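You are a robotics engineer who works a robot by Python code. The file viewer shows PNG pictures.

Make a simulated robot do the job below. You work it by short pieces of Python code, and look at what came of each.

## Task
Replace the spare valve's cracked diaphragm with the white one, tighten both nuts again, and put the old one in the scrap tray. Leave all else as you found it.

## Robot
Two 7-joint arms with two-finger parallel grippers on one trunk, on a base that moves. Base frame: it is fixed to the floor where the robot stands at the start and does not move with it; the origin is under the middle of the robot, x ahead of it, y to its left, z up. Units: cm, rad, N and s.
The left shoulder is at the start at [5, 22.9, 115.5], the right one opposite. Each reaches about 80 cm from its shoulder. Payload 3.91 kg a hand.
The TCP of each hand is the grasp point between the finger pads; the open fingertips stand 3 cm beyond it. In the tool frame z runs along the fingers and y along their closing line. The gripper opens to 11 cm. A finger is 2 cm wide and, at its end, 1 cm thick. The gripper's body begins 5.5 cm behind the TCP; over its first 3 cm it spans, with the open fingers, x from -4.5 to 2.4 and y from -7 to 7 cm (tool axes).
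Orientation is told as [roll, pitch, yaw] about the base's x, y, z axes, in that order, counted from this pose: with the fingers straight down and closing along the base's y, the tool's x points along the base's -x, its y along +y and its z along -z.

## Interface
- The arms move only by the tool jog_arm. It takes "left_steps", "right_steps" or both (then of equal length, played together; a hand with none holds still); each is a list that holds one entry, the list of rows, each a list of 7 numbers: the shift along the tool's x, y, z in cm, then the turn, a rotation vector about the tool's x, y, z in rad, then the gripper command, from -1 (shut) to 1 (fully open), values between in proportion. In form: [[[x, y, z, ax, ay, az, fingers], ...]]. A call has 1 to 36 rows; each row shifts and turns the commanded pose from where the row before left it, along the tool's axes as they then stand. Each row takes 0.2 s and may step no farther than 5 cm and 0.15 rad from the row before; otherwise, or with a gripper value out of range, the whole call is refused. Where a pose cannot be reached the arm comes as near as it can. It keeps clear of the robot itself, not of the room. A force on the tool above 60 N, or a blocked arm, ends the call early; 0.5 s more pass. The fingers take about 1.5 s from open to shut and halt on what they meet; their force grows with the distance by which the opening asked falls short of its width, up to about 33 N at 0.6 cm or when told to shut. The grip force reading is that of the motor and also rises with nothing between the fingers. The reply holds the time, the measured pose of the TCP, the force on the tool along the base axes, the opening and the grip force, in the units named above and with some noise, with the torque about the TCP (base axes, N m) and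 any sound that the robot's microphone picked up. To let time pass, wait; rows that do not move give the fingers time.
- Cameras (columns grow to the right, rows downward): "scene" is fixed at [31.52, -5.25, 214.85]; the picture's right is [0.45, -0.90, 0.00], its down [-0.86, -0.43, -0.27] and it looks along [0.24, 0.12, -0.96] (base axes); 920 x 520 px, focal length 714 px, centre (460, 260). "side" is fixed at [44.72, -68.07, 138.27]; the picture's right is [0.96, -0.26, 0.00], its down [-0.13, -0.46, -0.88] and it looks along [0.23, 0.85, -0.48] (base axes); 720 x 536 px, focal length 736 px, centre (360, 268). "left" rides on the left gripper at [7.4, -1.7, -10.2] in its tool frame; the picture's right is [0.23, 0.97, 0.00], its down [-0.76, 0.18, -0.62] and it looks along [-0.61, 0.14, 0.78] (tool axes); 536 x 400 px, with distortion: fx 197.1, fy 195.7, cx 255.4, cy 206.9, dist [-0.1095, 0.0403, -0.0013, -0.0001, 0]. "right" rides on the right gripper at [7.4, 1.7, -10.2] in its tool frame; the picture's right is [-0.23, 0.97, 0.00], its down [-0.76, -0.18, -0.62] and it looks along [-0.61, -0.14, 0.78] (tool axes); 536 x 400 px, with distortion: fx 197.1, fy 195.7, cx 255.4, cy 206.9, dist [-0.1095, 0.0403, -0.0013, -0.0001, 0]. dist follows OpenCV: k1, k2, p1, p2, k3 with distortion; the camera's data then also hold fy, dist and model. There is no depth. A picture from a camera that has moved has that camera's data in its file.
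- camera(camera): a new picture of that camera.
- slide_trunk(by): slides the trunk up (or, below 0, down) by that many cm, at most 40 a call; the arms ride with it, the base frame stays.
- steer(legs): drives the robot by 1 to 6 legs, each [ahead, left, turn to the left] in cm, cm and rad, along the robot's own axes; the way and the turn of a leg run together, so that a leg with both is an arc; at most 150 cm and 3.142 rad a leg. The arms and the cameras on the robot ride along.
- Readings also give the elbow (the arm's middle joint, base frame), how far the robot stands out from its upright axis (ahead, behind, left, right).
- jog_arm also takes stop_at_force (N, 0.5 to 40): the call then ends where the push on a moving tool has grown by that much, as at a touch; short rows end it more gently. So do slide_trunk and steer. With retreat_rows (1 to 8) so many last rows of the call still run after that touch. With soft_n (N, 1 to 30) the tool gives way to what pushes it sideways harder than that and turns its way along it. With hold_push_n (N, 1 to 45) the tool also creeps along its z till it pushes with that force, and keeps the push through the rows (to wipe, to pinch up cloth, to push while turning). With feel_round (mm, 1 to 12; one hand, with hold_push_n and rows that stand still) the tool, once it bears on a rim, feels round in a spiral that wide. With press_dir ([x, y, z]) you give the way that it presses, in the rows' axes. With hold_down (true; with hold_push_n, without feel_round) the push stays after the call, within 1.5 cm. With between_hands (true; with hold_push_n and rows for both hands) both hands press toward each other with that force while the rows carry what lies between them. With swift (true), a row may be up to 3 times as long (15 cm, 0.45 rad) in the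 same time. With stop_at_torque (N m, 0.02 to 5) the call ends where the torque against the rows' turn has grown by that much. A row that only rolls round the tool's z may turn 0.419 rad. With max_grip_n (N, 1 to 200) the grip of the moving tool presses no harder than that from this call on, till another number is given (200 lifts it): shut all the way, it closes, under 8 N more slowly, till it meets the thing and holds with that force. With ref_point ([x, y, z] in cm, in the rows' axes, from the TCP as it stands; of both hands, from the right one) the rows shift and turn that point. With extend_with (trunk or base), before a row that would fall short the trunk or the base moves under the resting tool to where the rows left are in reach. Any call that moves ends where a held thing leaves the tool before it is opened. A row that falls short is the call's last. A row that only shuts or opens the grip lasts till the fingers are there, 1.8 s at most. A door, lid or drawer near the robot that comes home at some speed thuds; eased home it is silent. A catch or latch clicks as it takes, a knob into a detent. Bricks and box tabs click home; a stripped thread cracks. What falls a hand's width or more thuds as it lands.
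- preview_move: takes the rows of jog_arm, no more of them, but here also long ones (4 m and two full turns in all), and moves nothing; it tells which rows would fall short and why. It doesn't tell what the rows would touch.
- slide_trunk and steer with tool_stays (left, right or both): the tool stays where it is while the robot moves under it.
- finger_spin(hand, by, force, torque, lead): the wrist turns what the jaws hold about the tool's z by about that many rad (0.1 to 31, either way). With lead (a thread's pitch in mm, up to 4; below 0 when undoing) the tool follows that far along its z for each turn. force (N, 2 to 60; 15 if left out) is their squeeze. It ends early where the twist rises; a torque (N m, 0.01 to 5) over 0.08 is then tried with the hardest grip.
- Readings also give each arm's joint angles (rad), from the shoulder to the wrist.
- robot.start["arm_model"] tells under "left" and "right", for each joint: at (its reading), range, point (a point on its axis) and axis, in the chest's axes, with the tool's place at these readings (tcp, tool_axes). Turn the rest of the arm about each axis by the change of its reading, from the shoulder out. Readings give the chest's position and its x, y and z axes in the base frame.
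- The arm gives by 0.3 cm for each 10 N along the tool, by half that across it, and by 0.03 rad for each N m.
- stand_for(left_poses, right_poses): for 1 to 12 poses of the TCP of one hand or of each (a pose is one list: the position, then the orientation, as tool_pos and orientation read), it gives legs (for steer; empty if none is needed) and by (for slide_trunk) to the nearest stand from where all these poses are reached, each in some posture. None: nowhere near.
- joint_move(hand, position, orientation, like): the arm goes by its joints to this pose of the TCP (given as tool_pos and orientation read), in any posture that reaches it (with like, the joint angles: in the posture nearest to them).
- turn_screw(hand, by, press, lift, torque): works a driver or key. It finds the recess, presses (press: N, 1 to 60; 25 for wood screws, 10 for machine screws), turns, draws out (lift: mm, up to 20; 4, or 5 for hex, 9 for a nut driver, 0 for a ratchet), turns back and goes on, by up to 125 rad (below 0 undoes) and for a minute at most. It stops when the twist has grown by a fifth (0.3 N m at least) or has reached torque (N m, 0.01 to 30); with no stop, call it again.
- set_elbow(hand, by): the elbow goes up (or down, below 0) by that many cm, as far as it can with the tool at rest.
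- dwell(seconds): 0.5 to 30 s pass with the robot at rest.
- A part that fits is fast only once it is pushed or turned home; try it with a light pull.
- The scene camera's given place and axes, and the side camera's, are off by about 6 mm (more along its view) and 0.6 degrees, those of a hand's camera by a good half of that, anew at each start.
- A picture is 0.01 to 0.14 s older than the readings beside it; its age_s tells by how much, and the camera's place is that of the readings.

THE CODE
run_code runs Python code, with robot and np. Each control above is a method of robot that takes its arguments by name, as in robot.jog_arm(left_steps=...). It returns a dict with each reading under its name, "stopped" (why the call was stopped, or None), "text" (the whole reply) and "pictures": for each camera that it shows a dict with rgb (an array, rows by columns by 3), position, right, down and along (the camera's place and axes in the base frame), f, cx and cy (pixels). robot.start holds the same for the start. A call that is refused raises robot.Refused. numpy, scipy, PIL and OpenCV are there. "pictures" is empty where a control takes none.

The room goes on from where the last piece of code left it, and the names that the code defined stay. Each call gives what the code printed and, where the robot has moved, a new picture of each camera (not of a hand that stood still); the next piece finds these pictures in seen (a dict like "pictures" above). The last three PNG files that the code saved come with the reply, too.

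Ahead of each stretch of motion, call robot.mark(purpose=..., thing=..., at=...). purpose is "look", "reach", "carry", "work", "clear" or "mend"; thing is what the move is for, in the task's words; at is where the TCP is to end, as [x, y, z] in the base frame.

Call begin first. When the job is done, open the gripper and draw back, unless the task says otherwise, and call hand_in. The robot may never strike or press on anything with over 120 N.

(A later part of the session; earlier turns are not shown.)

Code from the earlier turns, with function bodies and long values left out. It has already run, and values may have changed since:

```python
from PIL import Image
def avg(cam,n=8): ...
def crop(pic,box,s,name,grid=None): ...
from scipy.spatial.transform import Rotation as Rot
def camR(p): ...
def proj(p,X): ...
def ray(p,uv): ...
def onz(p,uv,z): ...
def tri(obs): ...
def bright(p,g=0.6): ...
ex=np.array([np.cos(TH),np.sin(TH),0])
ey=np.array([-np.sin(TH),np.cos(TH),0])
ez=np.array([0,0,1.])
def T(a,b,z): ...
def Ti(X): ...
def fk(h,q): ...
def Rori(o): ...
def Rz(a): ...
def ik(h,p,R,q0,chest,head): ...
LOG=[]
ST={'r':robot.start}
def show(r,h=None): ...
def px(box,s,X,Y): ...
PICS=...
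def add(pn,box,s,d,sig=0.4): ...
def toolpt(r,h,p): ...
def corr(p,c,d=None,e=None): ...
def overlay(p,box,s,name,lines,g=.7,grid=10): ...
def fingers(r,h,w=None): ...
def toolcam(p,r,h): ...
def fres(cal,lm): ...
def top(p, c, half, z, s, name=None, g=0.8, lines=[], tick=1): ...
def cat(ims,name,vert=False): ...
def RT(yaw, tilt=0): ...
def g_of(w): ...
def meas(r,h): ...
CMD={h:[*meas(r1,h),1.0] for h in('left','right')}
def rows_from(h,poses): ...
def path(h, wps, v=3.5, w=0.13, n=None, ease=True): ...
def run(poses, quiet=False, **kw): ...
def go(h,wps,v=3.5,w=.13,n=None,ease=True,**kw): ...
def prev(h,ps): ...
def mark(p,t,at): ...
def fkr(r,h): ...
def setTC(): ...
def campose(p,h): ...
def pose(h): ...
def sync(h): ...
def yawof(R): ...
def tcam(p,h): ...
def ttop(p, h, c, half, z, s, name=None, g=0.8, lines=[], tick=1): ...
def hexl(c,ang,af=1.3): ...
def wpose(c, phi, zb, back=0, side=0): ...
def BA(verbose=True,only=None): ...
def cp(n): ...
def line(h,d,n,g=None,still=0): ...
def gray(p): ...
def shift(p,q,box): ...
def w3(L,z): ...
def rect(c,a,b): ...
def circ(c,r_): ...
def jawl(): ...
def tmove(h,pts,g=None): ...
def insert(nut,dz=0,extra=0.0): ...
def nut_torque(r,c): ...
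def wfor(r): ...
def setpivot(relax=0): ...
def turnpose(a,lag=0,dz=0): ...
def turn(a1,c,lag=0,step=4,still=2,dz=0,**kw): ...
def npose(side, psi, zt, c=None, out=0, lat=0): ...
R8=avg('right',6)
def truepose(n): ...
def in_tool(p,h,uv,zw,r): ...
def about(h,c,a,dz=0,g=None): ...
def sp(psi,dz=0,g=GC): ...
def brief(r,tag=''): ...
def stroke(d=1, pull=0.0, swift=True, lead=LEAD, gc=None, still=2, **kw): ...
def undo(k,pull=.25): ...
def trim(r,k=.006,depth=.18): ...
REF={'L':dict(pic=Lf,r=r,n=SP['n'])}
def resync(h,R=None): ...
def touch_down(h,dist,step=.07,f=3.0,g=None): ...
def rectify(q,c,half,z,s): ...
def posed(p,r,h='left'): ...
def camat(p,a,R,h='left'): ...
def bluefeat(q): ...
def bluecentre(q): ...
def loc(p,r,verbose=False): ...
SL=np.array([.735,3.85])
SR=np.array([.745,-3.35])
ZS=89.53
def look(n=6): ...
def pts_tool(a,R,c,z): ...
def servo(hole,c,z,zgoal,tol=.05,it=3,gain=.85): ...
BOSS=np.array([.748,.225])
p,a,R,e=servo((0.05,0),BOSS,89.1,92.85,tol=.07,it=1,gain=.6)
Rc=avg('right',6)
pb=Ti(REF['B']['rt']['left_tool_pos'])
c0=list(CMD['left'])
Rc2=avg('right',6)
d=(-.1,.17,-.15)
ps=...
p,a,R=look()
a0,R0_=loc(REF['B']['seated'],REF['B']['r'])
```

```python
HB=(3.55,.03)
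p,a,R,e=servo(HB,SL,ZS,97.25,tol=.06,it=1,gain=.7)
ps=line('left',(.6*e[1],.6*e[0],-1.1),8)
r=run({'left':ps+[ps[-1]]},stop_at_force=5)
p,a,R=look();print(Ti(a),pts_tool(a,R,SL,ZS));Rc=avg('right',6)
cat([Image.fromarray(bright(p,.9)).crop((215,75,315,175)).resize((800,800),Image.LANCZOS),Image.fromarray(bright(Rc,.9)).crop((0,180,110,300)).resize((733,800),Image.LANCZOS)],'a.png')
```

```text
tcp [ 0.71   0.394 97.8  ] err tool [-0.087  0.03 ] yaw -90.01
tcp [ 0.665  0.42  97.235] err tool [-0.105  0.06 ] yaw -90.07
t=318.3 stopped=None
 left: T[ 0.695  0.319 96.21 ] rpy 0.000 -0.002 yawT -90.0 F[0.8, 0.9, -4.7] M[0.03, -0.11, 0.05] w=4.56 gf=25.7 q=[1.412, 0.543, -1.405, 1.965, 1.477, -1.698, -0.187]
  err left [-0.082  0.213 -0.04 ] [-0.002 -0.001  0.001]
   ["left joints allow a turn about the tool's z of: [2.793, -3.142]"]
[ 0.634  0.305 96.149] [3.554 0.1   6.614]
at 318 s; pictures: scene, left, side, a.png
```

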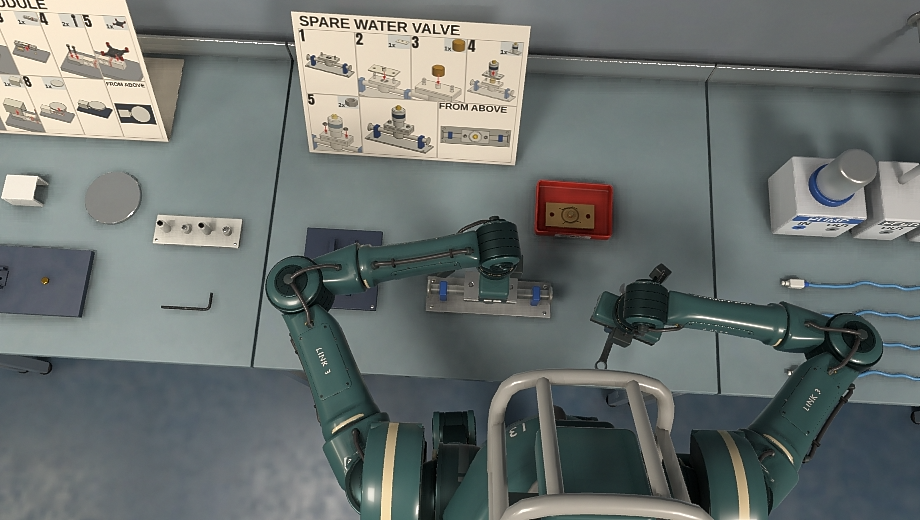

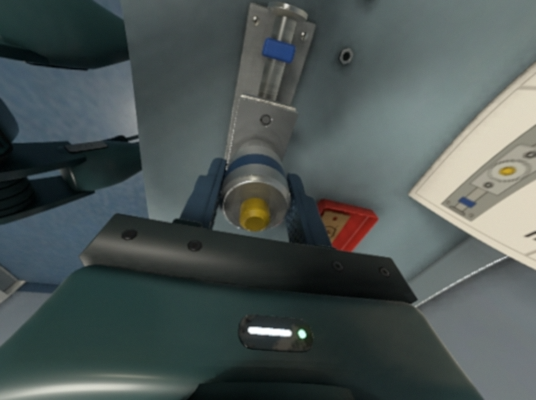

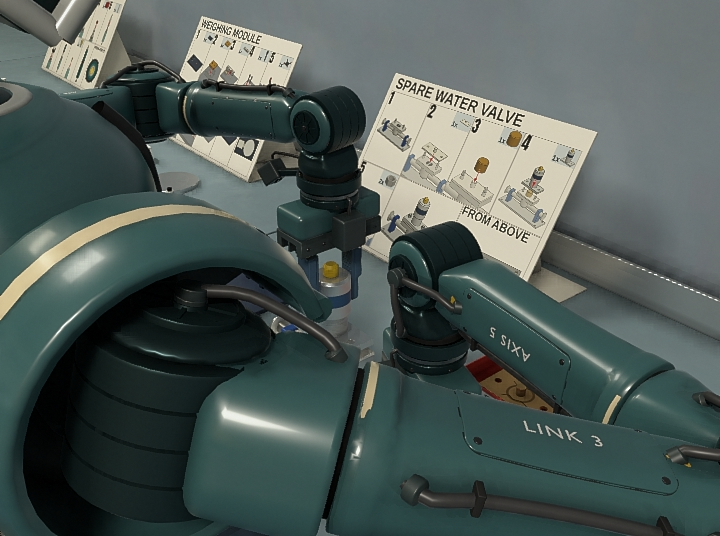

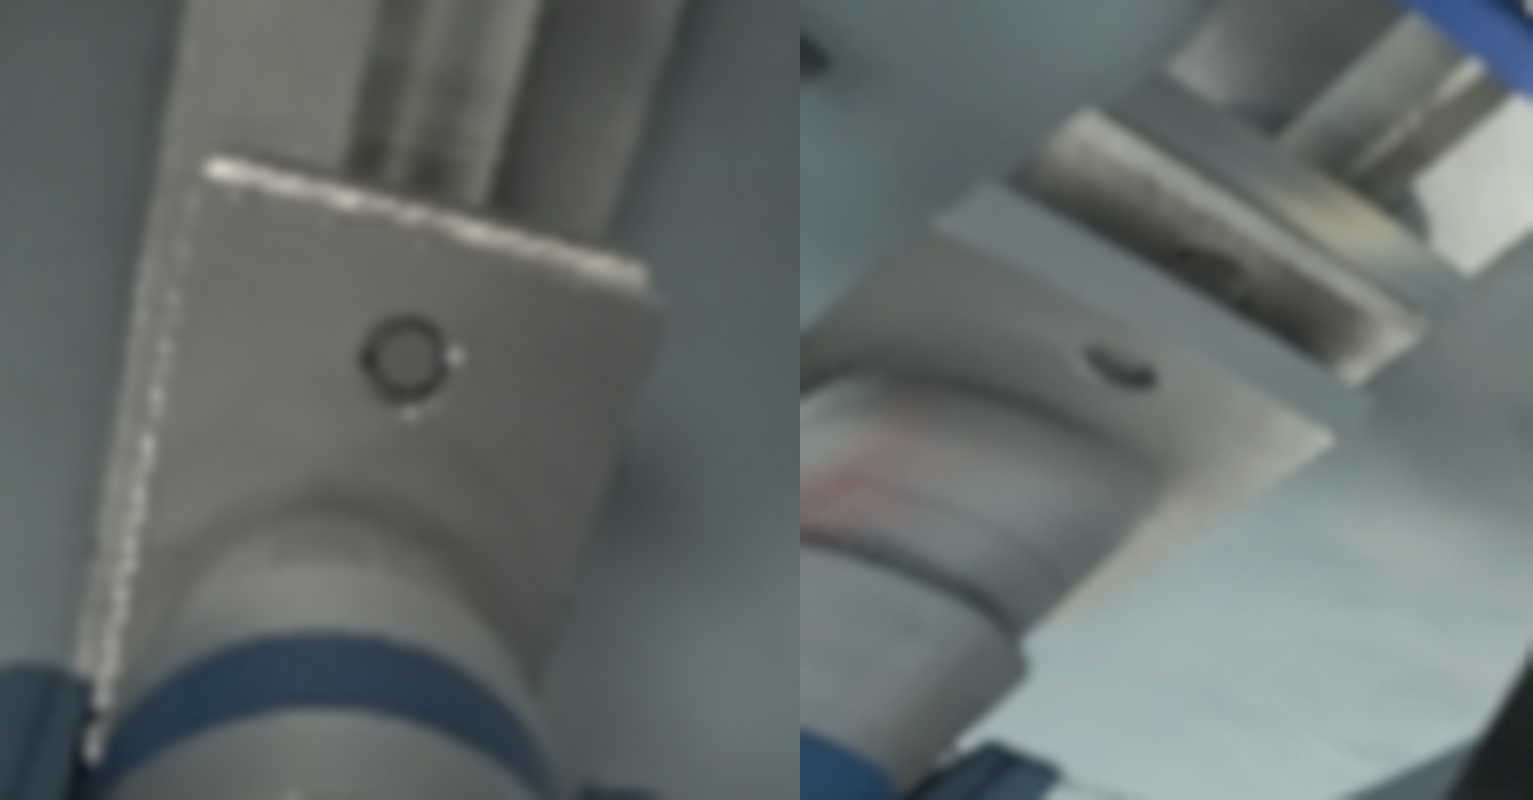

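```python
ps=line('left',(.06,0,-.15),1);c0=list(CMD['left']);CMD['left']=list(ps[-1]);ps+=line('left',(0,0,-1.2),9);CMD['left']=c0
r=run({'left':ps+[ps[-1]]},stop_at_force=8)
p,a,R=look();print(Ti(a),pts_tool(a,R,SL,ZS));Rc=avg('right',6);Bs=p
cat([Image.fromarray(bright(W_,.9)).crop((0,180,110,300)).resize((733,800),Image.LANCZOS) for W_ in(R8,Rc)],'a.png')
cat([Image.fromarray(bright(W_,.9)).crop((215,75,315,175)).resize((700,700),Image.LANCZOS) for W_ in(REF['B']['seated'],p)],'b.png')
```

```text
t=319.9 stopped=stopped in row 6 (left hand): the force on the tool changed by as much as was asked; the commanded pose now lies on the row's line, as far along as the tool got
 left: T[ 0.784  0.172 95.96 ] rpy -0.003 -0.004 yawT -90.0 F[-0.6, 0.1, -2.0] M[-0.11, -0.04, 0.0] w=4.56 gf=25.9 q=[1.405, 0.543, -1.407, 1.962, 1.471, -1.693, -0.194]
  err left [-0.053  0.066  1.06 ] [-0.005  0.001  0.001]
   ["left joints allow a turn about the tool's z of: [2.793, -3.142]", "stopped in row 6 (left hand): the force on the tool changed by as much as was asked; the commanded pose now lies on the row's line, as far along as the tool got"]
[ 0.669  0.258 95.927] [3.613 0.083 6.385]
at 320 s; pictures: scene, left, side, a.png, b.png
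```

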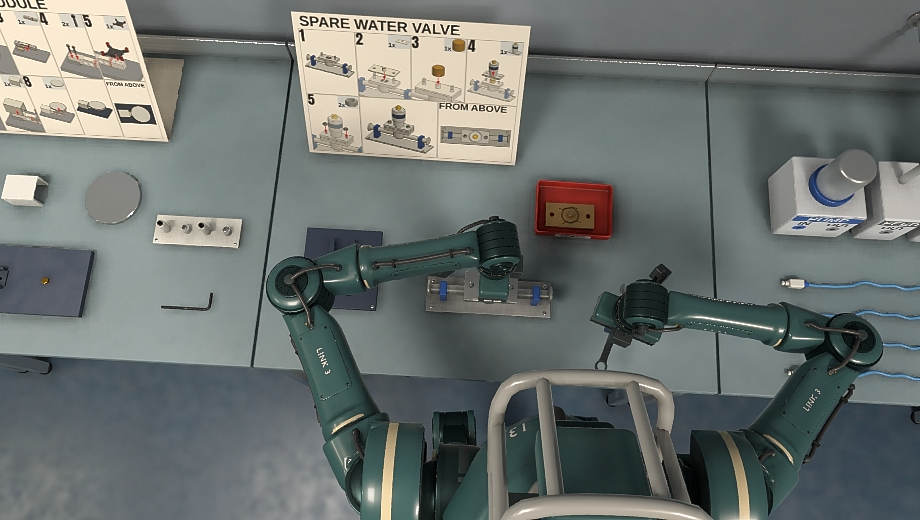

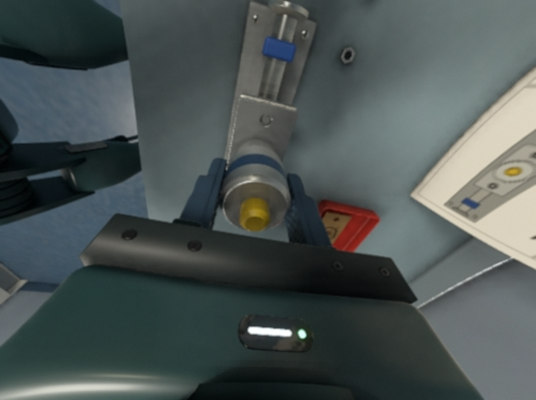

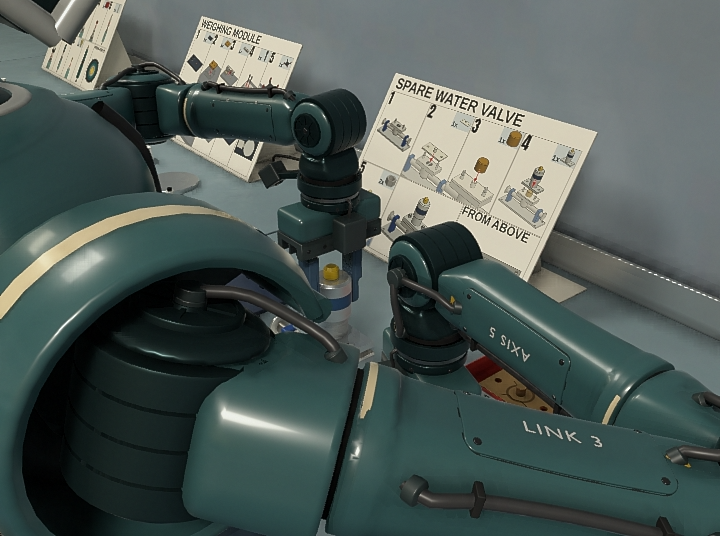

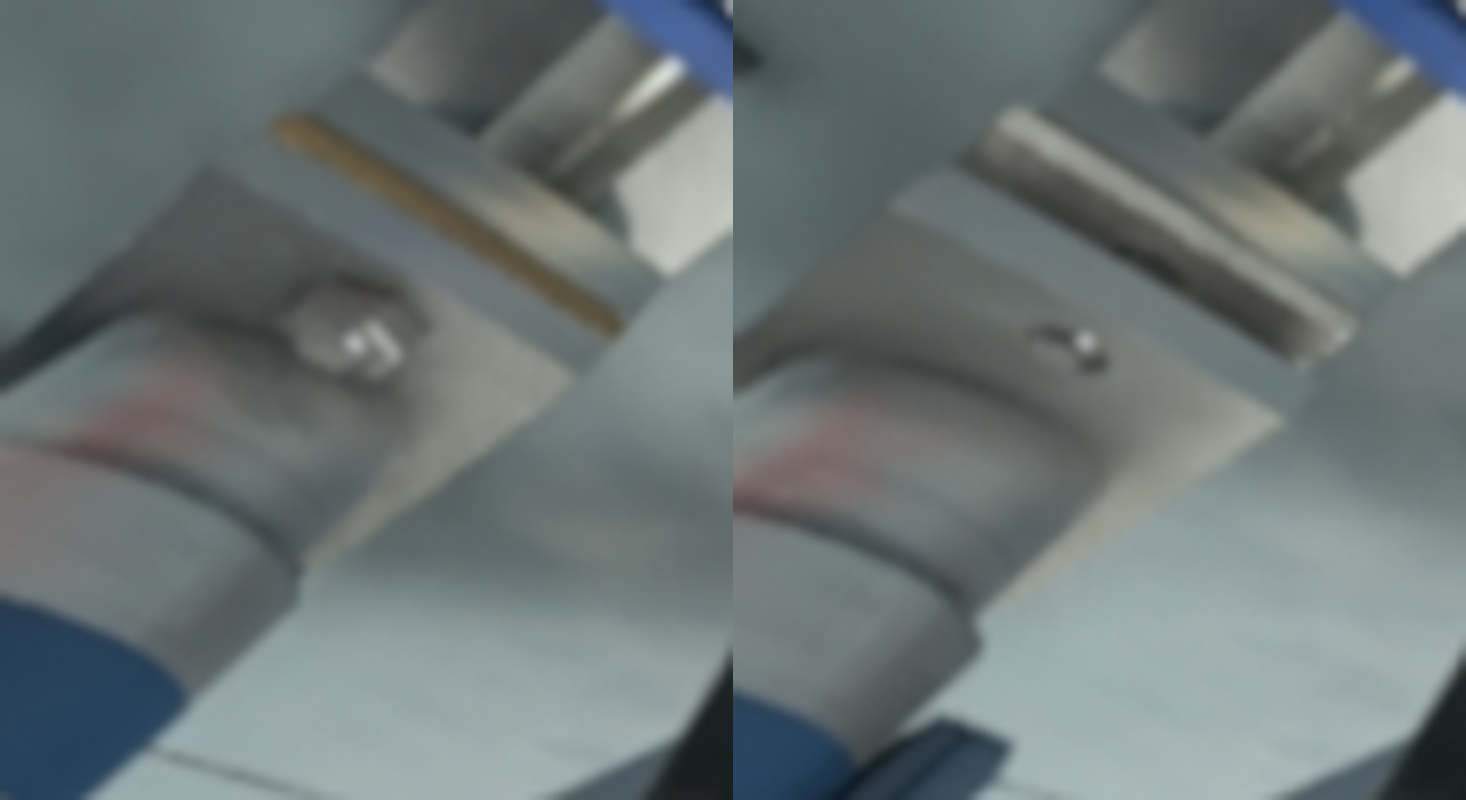

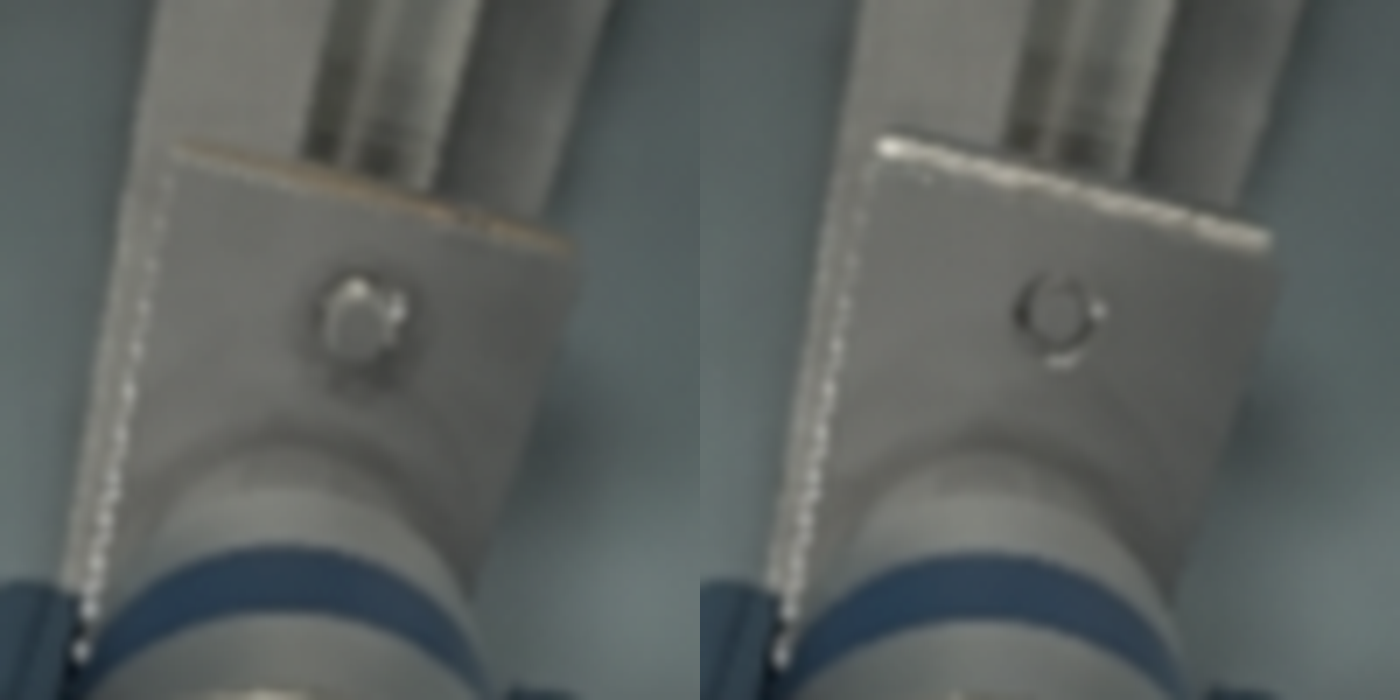

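```python
import inspect
print(CMD['left'],Ti(CMD['left'][0]),yawof(CMD['left'][1]))
print({k:list(v.keys()) for k,v in REF.items()})
```

```text
[array([61.65,  3.87, 95.96]), array([[-0.399,  0.917, -0.001],
       [ 0.917,  0.399, -0.005],
       [-0.004, -0.003, -1.   ]]), -1.0] [ 0.784  0.172 95.96 ] -89.96310423517548
{'L': ['pic', 'r', 'n', 'up', 'rup', 'table'], 'R': ['pic', 'r', 'n', 'up', 'rup', 'table'], 'B': ['seated', 'r', 'up1', 'r1', 'R1', 'up2', 'r2', 'R2', 'table', 'rt'], 'C': ['seated', 'r', 'up', 'rup', 'table', 'rt'], 'D': ['seated', 'r', 'up', 'rup', 'Rup']}
at 320 s; pictures: none, as the robot has not moved
```

```python
L=avg('left',6);W=avg('right',6)
Image.fromarray(L['rgb']).resize((1072,800),Image.LANCZOS).save('a.png')
def cr(p,box,s): 
    im=Image.fromarray(p['rgb']).crop(box);return im.resize((int(im.width*s),int(im.height*s)),Image.LANCZOS)
cat([cr(W,(0,180,110,300),5),cr(R8,(0,180,110,300),5)],'b.png')
print(type(REF['B']['seated']))
```

```text
<class 'dict'>
at 320 s; pictures: a.png, b.png
```

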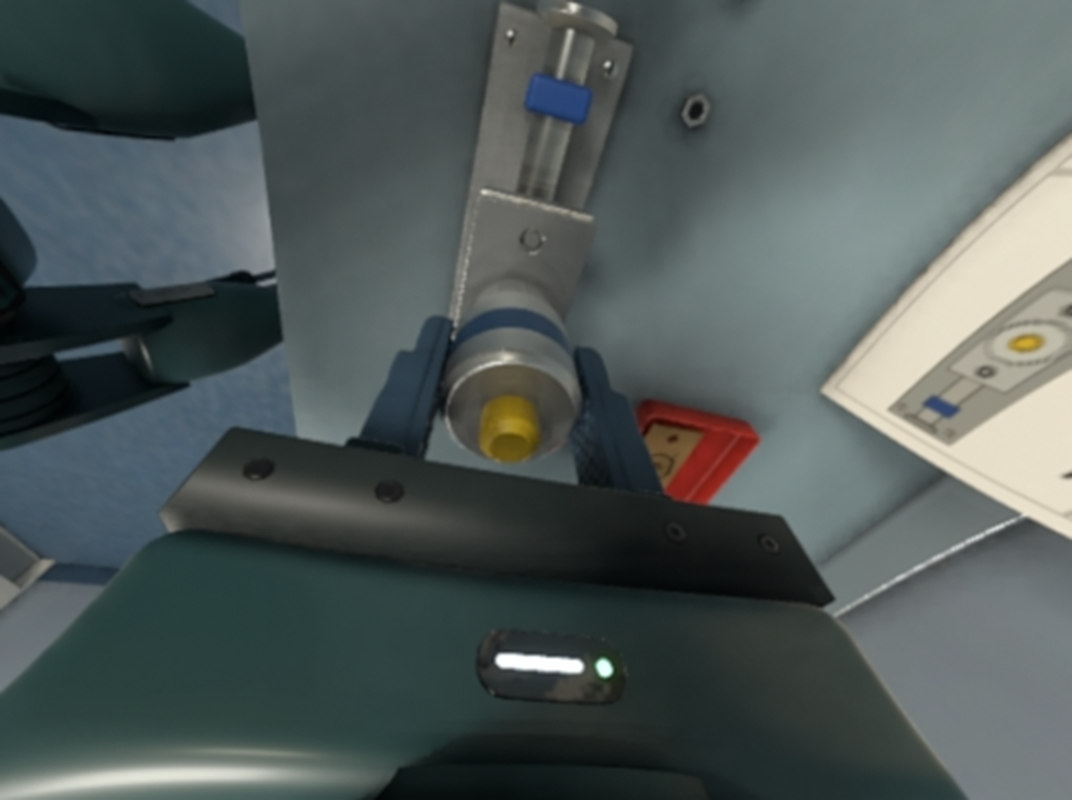

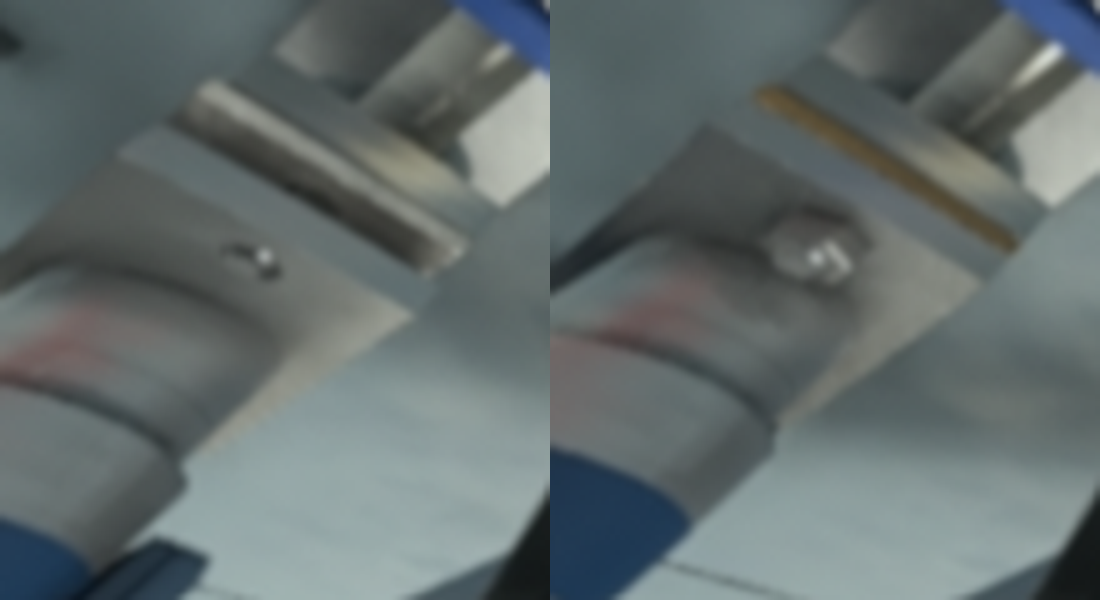

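```python
import re
for t in LOG[-14:]:
    print(' | '.join(l for l in t.split('\n') if l.startswith(('t:','left_tool_pos','left_force','left_torque','left_grip_w','stopped','Stopped'))))
for k in 'BCD':
    print(k,Ti(np.array(REF[k]['r']['left_tool_pos'])),REF[k]['r']['left_grip_width'],yawof(meas(REF[k]['r'],'left')[1]))
cat([cr(REF['B']['seated'],(200,60,320,200),4.5),cr(L,(200,60,320,200),4.5)],'a.png')
cat([cr(REF['B']['up1'],(200,60,320,200),4.5),cr(REF['C']['seated'],(200,100,320,240),4.5)],'b.png')
```

```text
t: 291.6 | left_tool_pos: [61.71, 3.8, 93.5] | left_force: [-0.4, 1.1, -0.6] | left_torque: [-0.01, 0.03, -0.01] | left_grip_width: 1.09
t: 293.9 | left_tool_pos: [61.93, 3.73, 92.33] | left_force: [-0.6, -0.6, 0.7] | left_torque: [-0.01, 0.0, -0.02] | left_grip_width: 1.09 | stopped in row 9 (left hand): the force on the tool changed by as much as was asked; the commanded pose now lies on the row's line, as far along as the tool got
t: 296.7 | left_tool_pos: [61.73, 3.8, 91.13] | left_force: [-0.1, -0.6, 2.0] | left_torque: [0.0, -0.03, -0.02] | left_grip_width: 1.09
t: 300.0 | left_tool_pos: [69.37, 20.81, 83.62] | left_force: [0.3, -0.5, 0.0] | left_torque: [-0.01, -0.03, -0.01] | left_grip_width: 4.33
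t: 301.4 | left_tool_pos: [69.21, 20.61, 83.41] | left_force: [-0.8, -0.1, 0.1] | left_torque: [0.05, -0.01, -0.01] | left_grip_width: 2.75
t: 304.2 | left_tool_pos: [61.63, 3.85, 93.27] | left_force: [0.4, -1.0, -0.7] | left_torque: [0.0, 0.02, 0.02] | left_grip_width: 2.75
t: 304.9 | left_tool_pos: [61.74, 3.89, 92.91] | left_force: [0.4, 0.1, -0.4] | left_torque: [-0.01, 0.0, -0.02] | left_grip_width: 2.75
t: 307.7 | left_tool_pos: [61.7, 3.79, 91.24] | left_force: [-0.2, 0.4, 1.5] | left_torque: [0.02, -0.03, 0.01] | left_grip_width: 2.75
t: 310.9 | left_tool_pos: [73.43, 9.14, 87.49] | left_force: [0.6, 0.3, -0.8] | left_torque: [0.04, 0.02, -0.02] | left_grip_width: 6.04
t: 312.4 | left_tool_pos: [73.27, 9.2, 87.31] | left_force: [-0.4, 0.2, -0.9] | left_torque: [0.01, -0.05, 0.01] | left_grip_width: 4.56
t: 315.4 | left_tool_pos: [61.58, 4.13, 97.81] | left_force: [0.5, -0.4, -4.4] | left_torque: [0.02, 0.03, 0.02] | left_grip_width: 4.56
t: 316.3 | left_tool_pos: [61.53, 4.1, 97.3] | left_force: [0.6, -0.2, -3.5] | left_torque: [0.0, -0.01, -0.04] | left_grip_width: 4.56
t: 318.3 | left_tool_pos: [61.51, 3.97, 96.21] | left_force: [0.8, 0.9, -4.7] | left_torque: [0.03, -0.11, 0.05] | left_grip_width: 4.56
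t: 319.9 | left_tool_pos: [61.65, 3.87, 95.96] | left_force: [-0.6, 0.1, -2.0] | left_torque: [-0.11, -0.04, 0.0] | left_grip_width: 4.56 | stopped in row 6 (left hand): the force on the tool changed by as much as was asked; the commanded pose now lies on the row's line, as far along as the tool got
B [ 0.768  0.211 95.23 ] 4.58 -89.90580845566241
C [ 0.876  0.11  91.53 ] 2.73 -89.79121689663624
D [ 0.818  0.277 91.31 ] 1.08 -89.90580845566241
at 320 s; pictures: a.png, b.png
```

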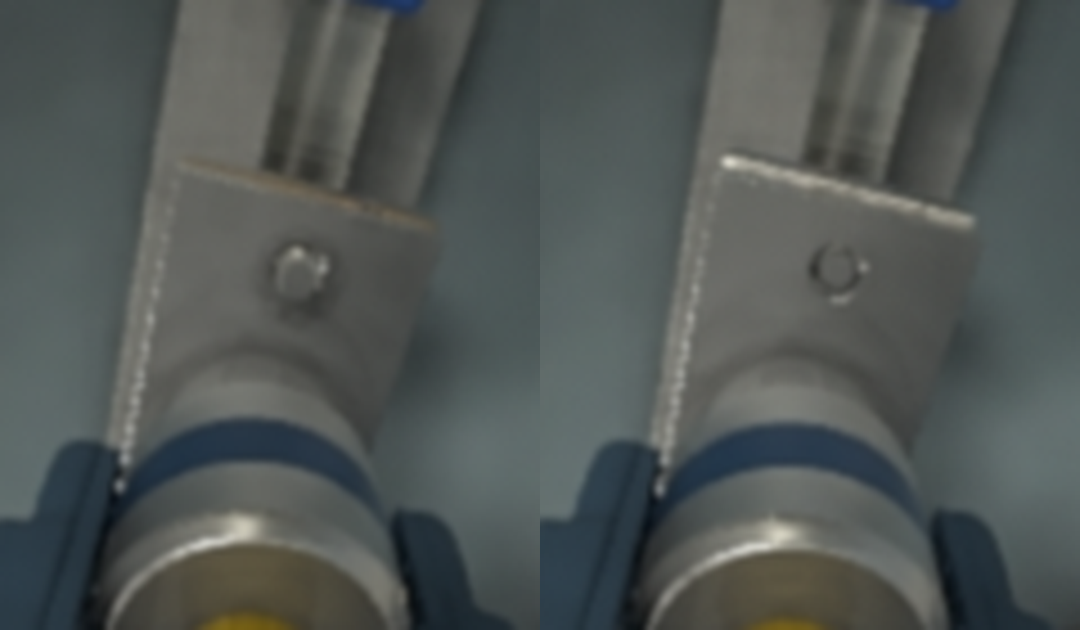

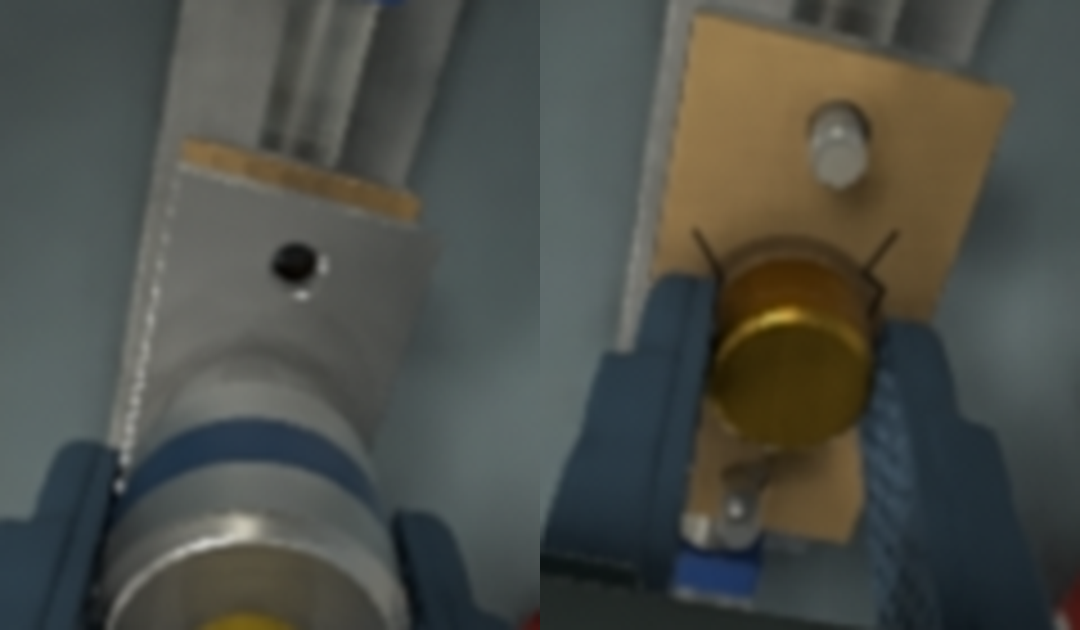

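```python
mark('carry','bonnet',T(.77,.22,95.1))
p0=CMD['left'][0].copy();R=RT(-90);g=-1.
q=p0+.04*ex+.07*ey+.04*ez
ps=[(q,R,g),(q,R,g)]+[(q-ez*.13*(i+1),R,g) for i in range(8)]
r=run({'left':ps},stop_at_force=6)
L=avg('left',6);W=avg('right',6)
cat([cr(REF['B']['seated'],(200,60,320,200),4.5),cr(L,(200,60,320,200),4.5)],'a.png')
cat([cr(W,(0,180,110,300),5),cr(R8,(0,180,110,300),5)],'b.png')
```

```text
t=322.1 stopped=None
 left: T[ 0.877  0.262 95.16 ] rpy 0.001 0.001 yawT -90.0 F[-1.4, 0.9, 2.5] M[-0.16, 0.12, 0.01] w=4.56 gf=25.8 q=[1.391, 0.543, -1.419, 1.96, 1.449, -1.684, -0.195]
  err left [0.054 0.02  0.2  ] [ 0.001 -0.001  0.001]
   ["left joints allow a turn about the tool's z of: [2.793, -3.142]"]
at 322 s; pictures: scene, left, side, a.png, b.png
```

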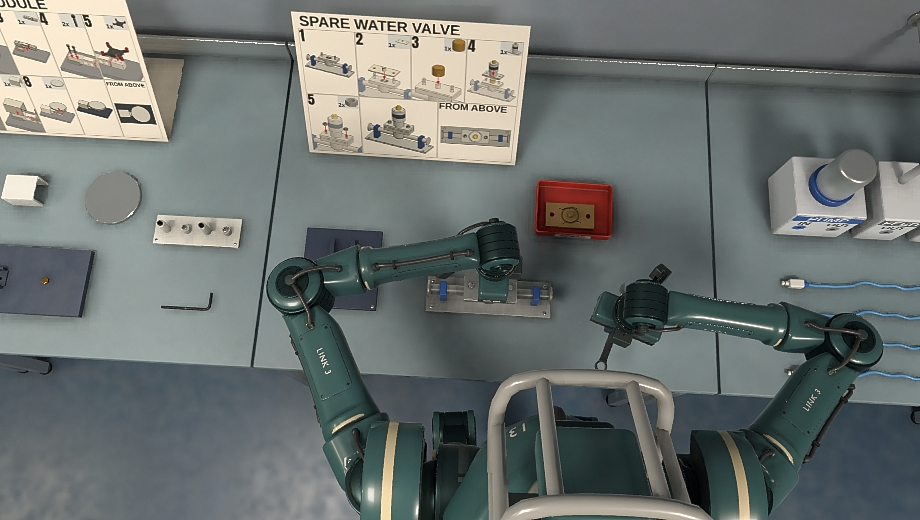

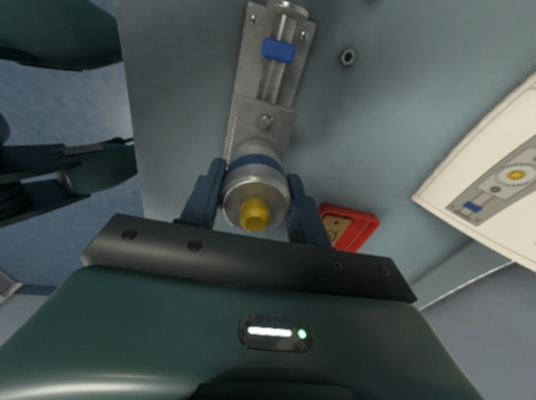

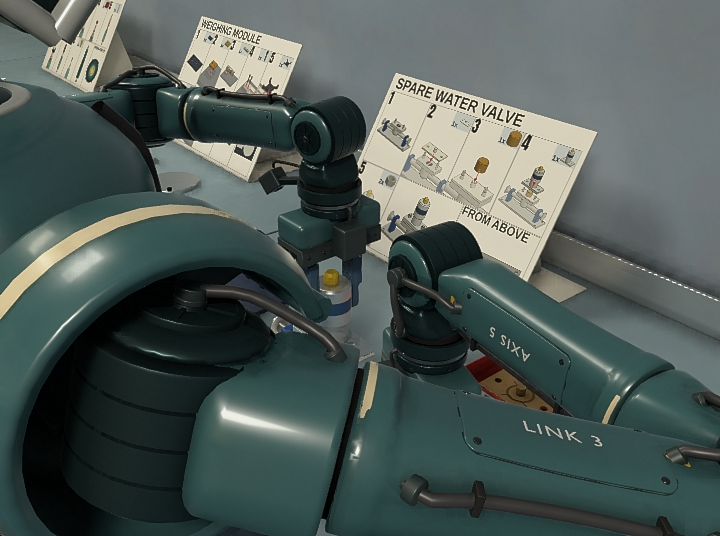

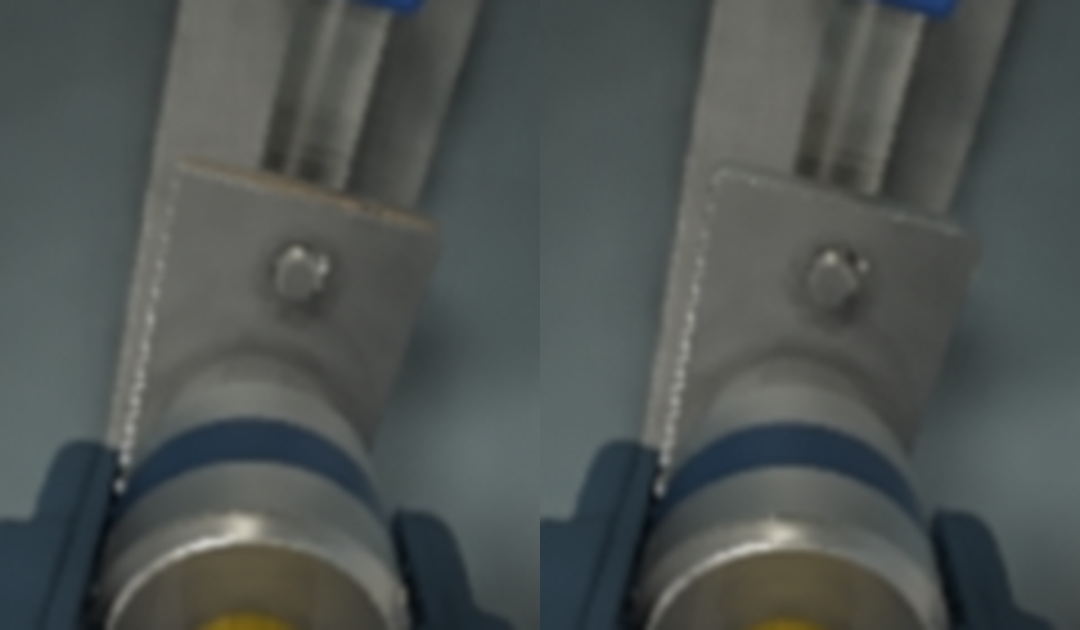

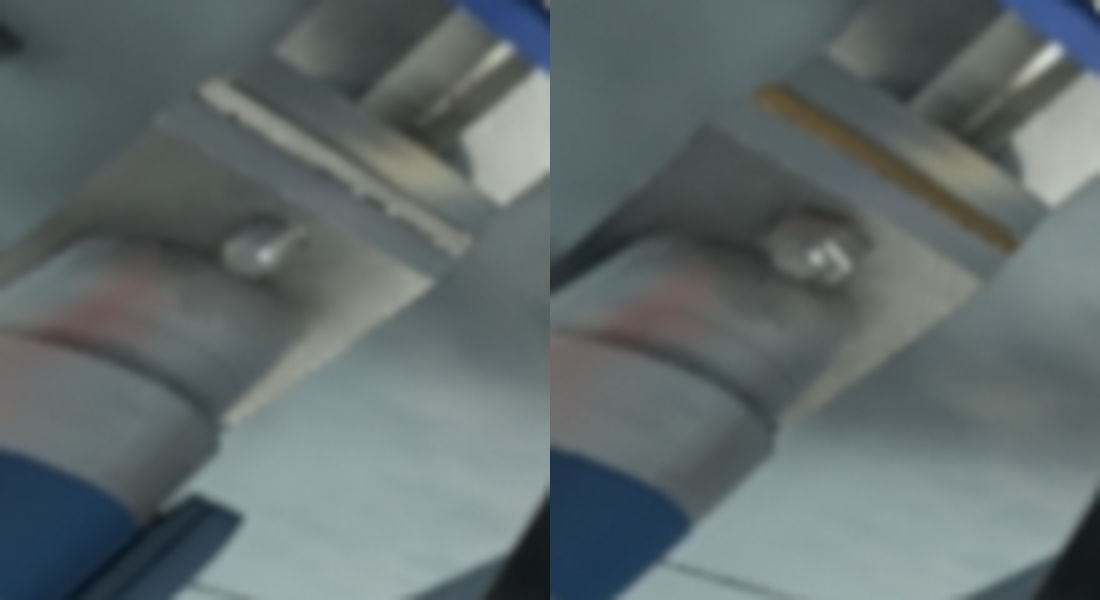

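```python
print(type(REF['R']['table']));x=REF['R']['table']
if isinstance(x,dict): print([k for k in x.keys()][:40])
else: print([type(i) for i in x])
for k in 'LR':
    for kk in ['r','rup']:
        r=REF[k][kk];p,R=meas(r,'left');print(k,kk,Ti(p),yawof(R),r['left_grip_width'],Rot.from_matrix(RT(yawof(R)).T@R).as_rotvec(degrees=True))
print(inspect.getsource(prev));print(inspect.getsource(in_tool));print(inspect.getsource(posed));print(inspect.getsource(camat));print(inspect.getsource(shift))
cat([cr(REF['R']['pic'],(215,140,295,220),6),cr(REF['R']['up'],(215,140,295,220),6)],'a.png')
cat([cr(REF['L']['pic'],(215,140,295,220),6),cr(REF['L']['up'],(215,140,295,220),6)],'b.png')
```

```text
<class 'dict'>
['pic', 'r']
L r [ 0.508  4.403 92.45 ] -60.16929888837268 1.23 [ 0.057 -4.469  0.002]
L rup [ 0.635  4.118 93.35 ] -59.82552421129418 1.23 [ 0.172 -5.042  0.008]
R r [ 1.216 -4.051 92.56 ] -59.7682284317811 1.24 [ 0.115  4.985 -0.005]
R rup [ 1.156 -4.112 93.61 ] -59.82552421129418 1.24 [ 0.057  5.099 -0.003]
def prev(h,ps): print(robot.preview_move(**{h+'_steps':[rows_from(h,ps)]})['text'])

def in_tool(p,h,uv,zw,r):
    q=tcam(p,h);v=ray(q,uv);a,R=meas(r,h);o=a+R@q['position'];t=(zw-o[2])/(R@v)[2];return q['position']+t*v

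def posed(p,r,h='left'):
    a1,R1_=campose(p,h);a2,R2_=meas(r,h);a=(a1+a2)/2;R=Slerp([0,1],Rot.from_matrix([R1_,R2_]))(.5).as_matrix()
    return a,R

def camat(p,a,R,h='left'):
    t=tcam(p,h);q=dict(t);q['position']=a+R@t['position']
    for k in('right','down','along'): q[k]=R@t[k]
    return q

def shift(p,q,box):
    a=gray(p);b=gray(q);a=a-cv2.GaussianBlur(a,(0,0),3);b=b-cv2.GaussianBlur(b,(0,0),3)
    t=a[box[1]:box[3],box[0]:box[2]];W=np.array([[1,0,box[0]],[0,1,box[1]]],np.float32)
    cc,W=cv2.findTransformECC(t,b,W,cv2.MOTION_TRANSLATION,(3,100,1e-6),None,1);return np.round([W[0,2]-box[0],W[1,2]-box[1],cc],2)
at 322 s; pictures: a.png, b.png
```

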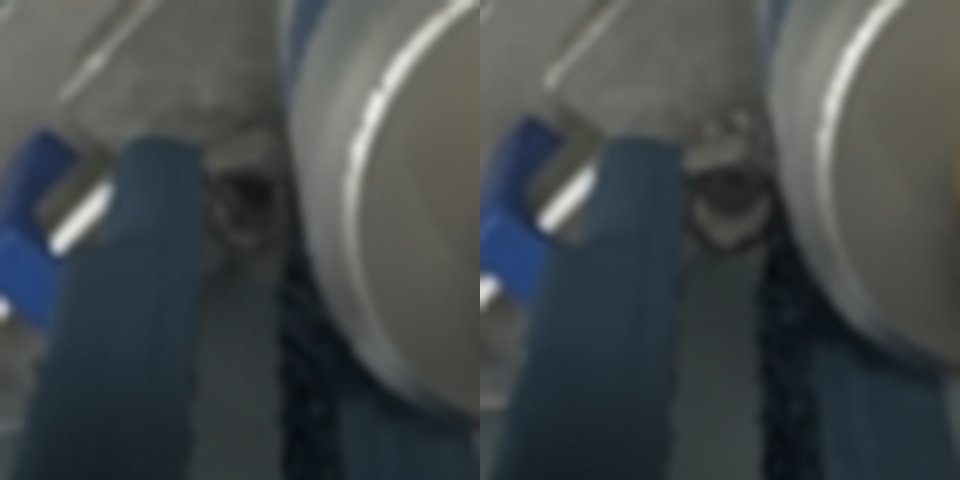

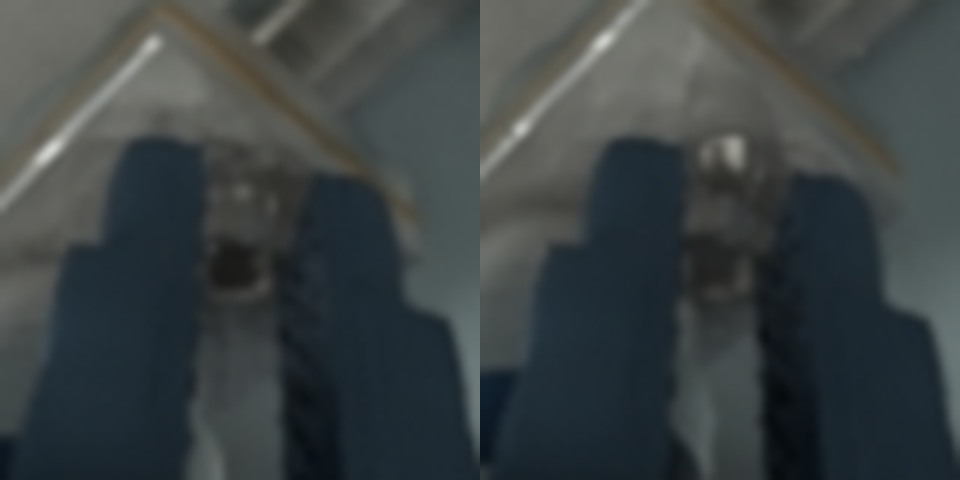

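```python
for k in 'RL':
    r=REF[k]['table']['r'];p,R=meas(r,'left');print(k,Ti(p),yawof(R),r['left_grip_width'],r['left_force'],Rot.from_matrix(RT(yawof(R)).T@R).as_rotvec(degrees=True))
cat([cr(REF['R']['table']['pic'],(215,140,295,220),6),cr(REF['L']['table']['pic'],(215,140,295,220),6)],'a.png')
# where the nearer nut is, from here
L=avg('left',8);a,R=loc(L,ST['r']);print('loc',Ti(a),'read',Ti(meas(ST['r'],'left')[0]))
top(camat(L,*posed(L,ST['r'])),(8.6,10.4),(1.6,1.6),80.65,200,'b.png',tick=.5)
p0,R0,_=CMD['left'];P0=Ti(p0)
wp=[(T(P0[0],P0[1],95.2),R0,g_of(6.0)),(T(.9,4.0,95.4),R0,g_of(6.0)),(T(4.5,8.5,93.5),RT(-90,2),g_of(3.5)),(T(8.3,9.87,88),RT(-90,5),g_of(2.3)),(T(8.59,9.874,84.3),RT(-90,5),g_of(2.3))]
ps=path('left',wp[1:]);print(len(ps));prev('left',ps)
```

```text
R [ 8.59   9.874 83.16 ] -90.02040001468856 1.24 [0.4, -0.8, 0.3] [ 0.115  4.87  -0.005]
L [ 8.452 16.378 83.1  ] -89.84851267614933 1.23 [-0.2, 0.7, -0.3] [ 0.057 -5.042  0.003]
loc [ 0.759  0.364 95.072] read [ 0.877  0.262 95.16 ]
8
every row is in reach
at 322 s; pictures: scene, side, a.png, b.png
```

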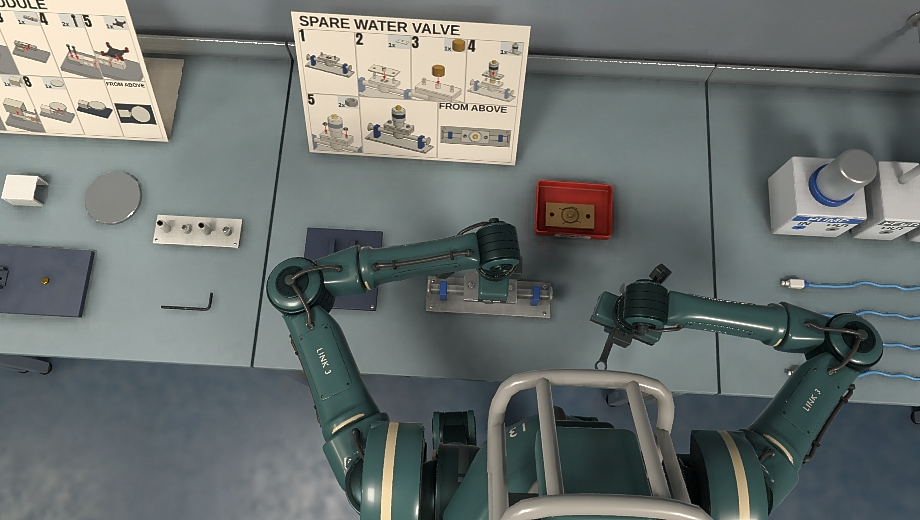

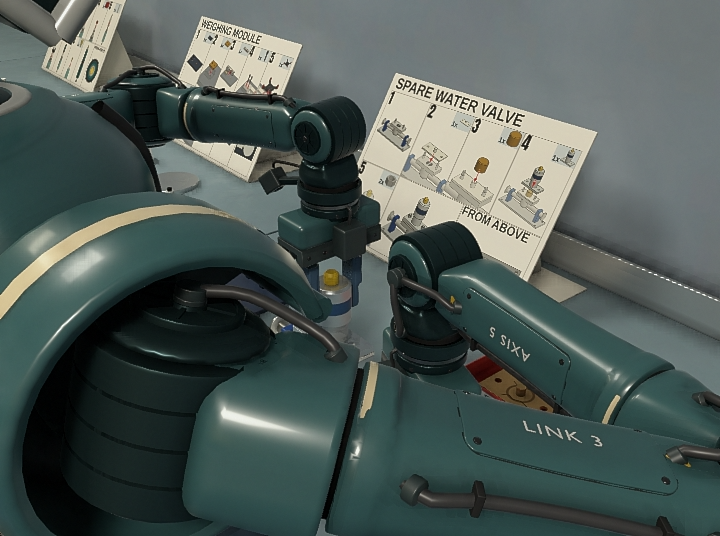

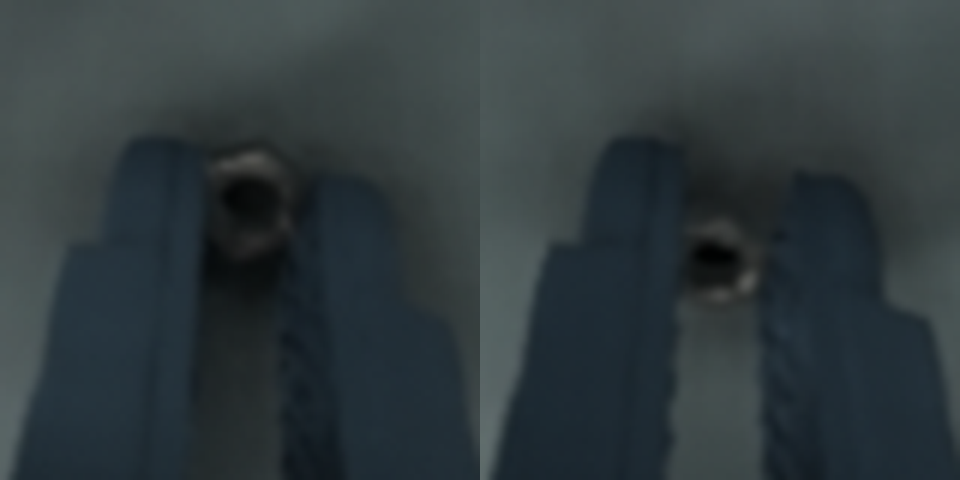

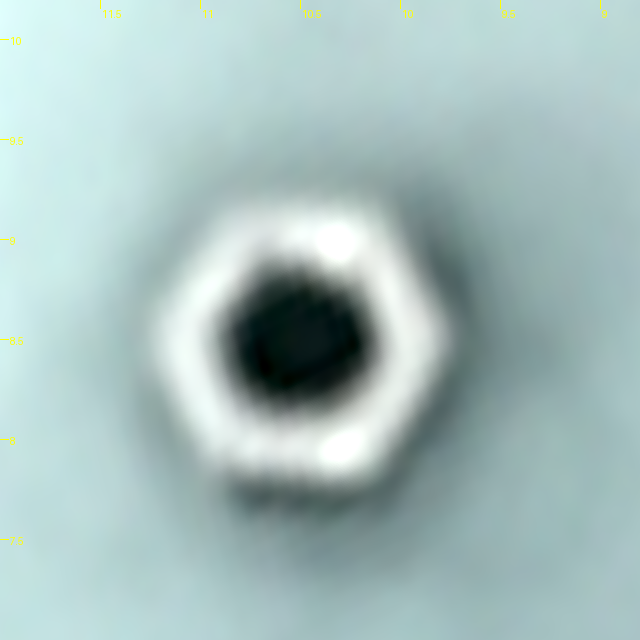

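```python
mark('clear','bonnet',T(.85,.25,95.25))
resync('left',RT(-90));P0=Ti(CMD['left'][0])
r=run({'left':[(CMD['left'][0],RT(-90),g_of(6.0))]},quiet=True);print(r['left_grip_width'],r['left_force'],r['stopped'])
goal=npose(-1,0,80.15+1.0,c=(8.5,10.48))
print(Ti(goal[0]))
mark('reach','nut',goal[0])
wp=[(T(P0[0],4.3,95.4),RT(-90),g_of(6.0)),(T(4.6,8.3,93.5),RT(-90,2),g_of(3.5)),(T(8.3,9.8,88),RT(-90,5),g_of(2.3)),(goal[0],goal[1],g_of(2.3))]
ps=path('left',wp,v=2.8);r=run({'left':ps+[ps[-1]]})
L=avg('left',8)
cat([cr(REF['R']['table']['pic'],(215,130,295,210),6),cr(L,(215,130,295,210),6)],'a.png')
ttop(L,'left',(.5,0),(1.6,1.6),3.5,200,'b.png',tick=.5)
```

```text
5.98 [0.5, 0.5, 0.0] None
[ 8.5    9.8   84.102]
t=325.3 stopped=None
 left: T[ 8.44   9.731 83.91 ] rpy 0.000 0.095 yawT -90.0 F[0.2, -0.8, -0.3] M[-0.03, 0.0, -0.01] w=2.31 gf=0.1 q=[1.244, 0.641, -1.532, 1.641, 1.246, -1.513, -0.574]
  err left [-0.06  -0.069 -0.192] [ 0.007  0.003 -0.   ]
   ["left joints allow a turn about the tool's z of: [2.443, -3.84]"]
at 325 s; pictures: scene, left, side, a.png, b.png
```

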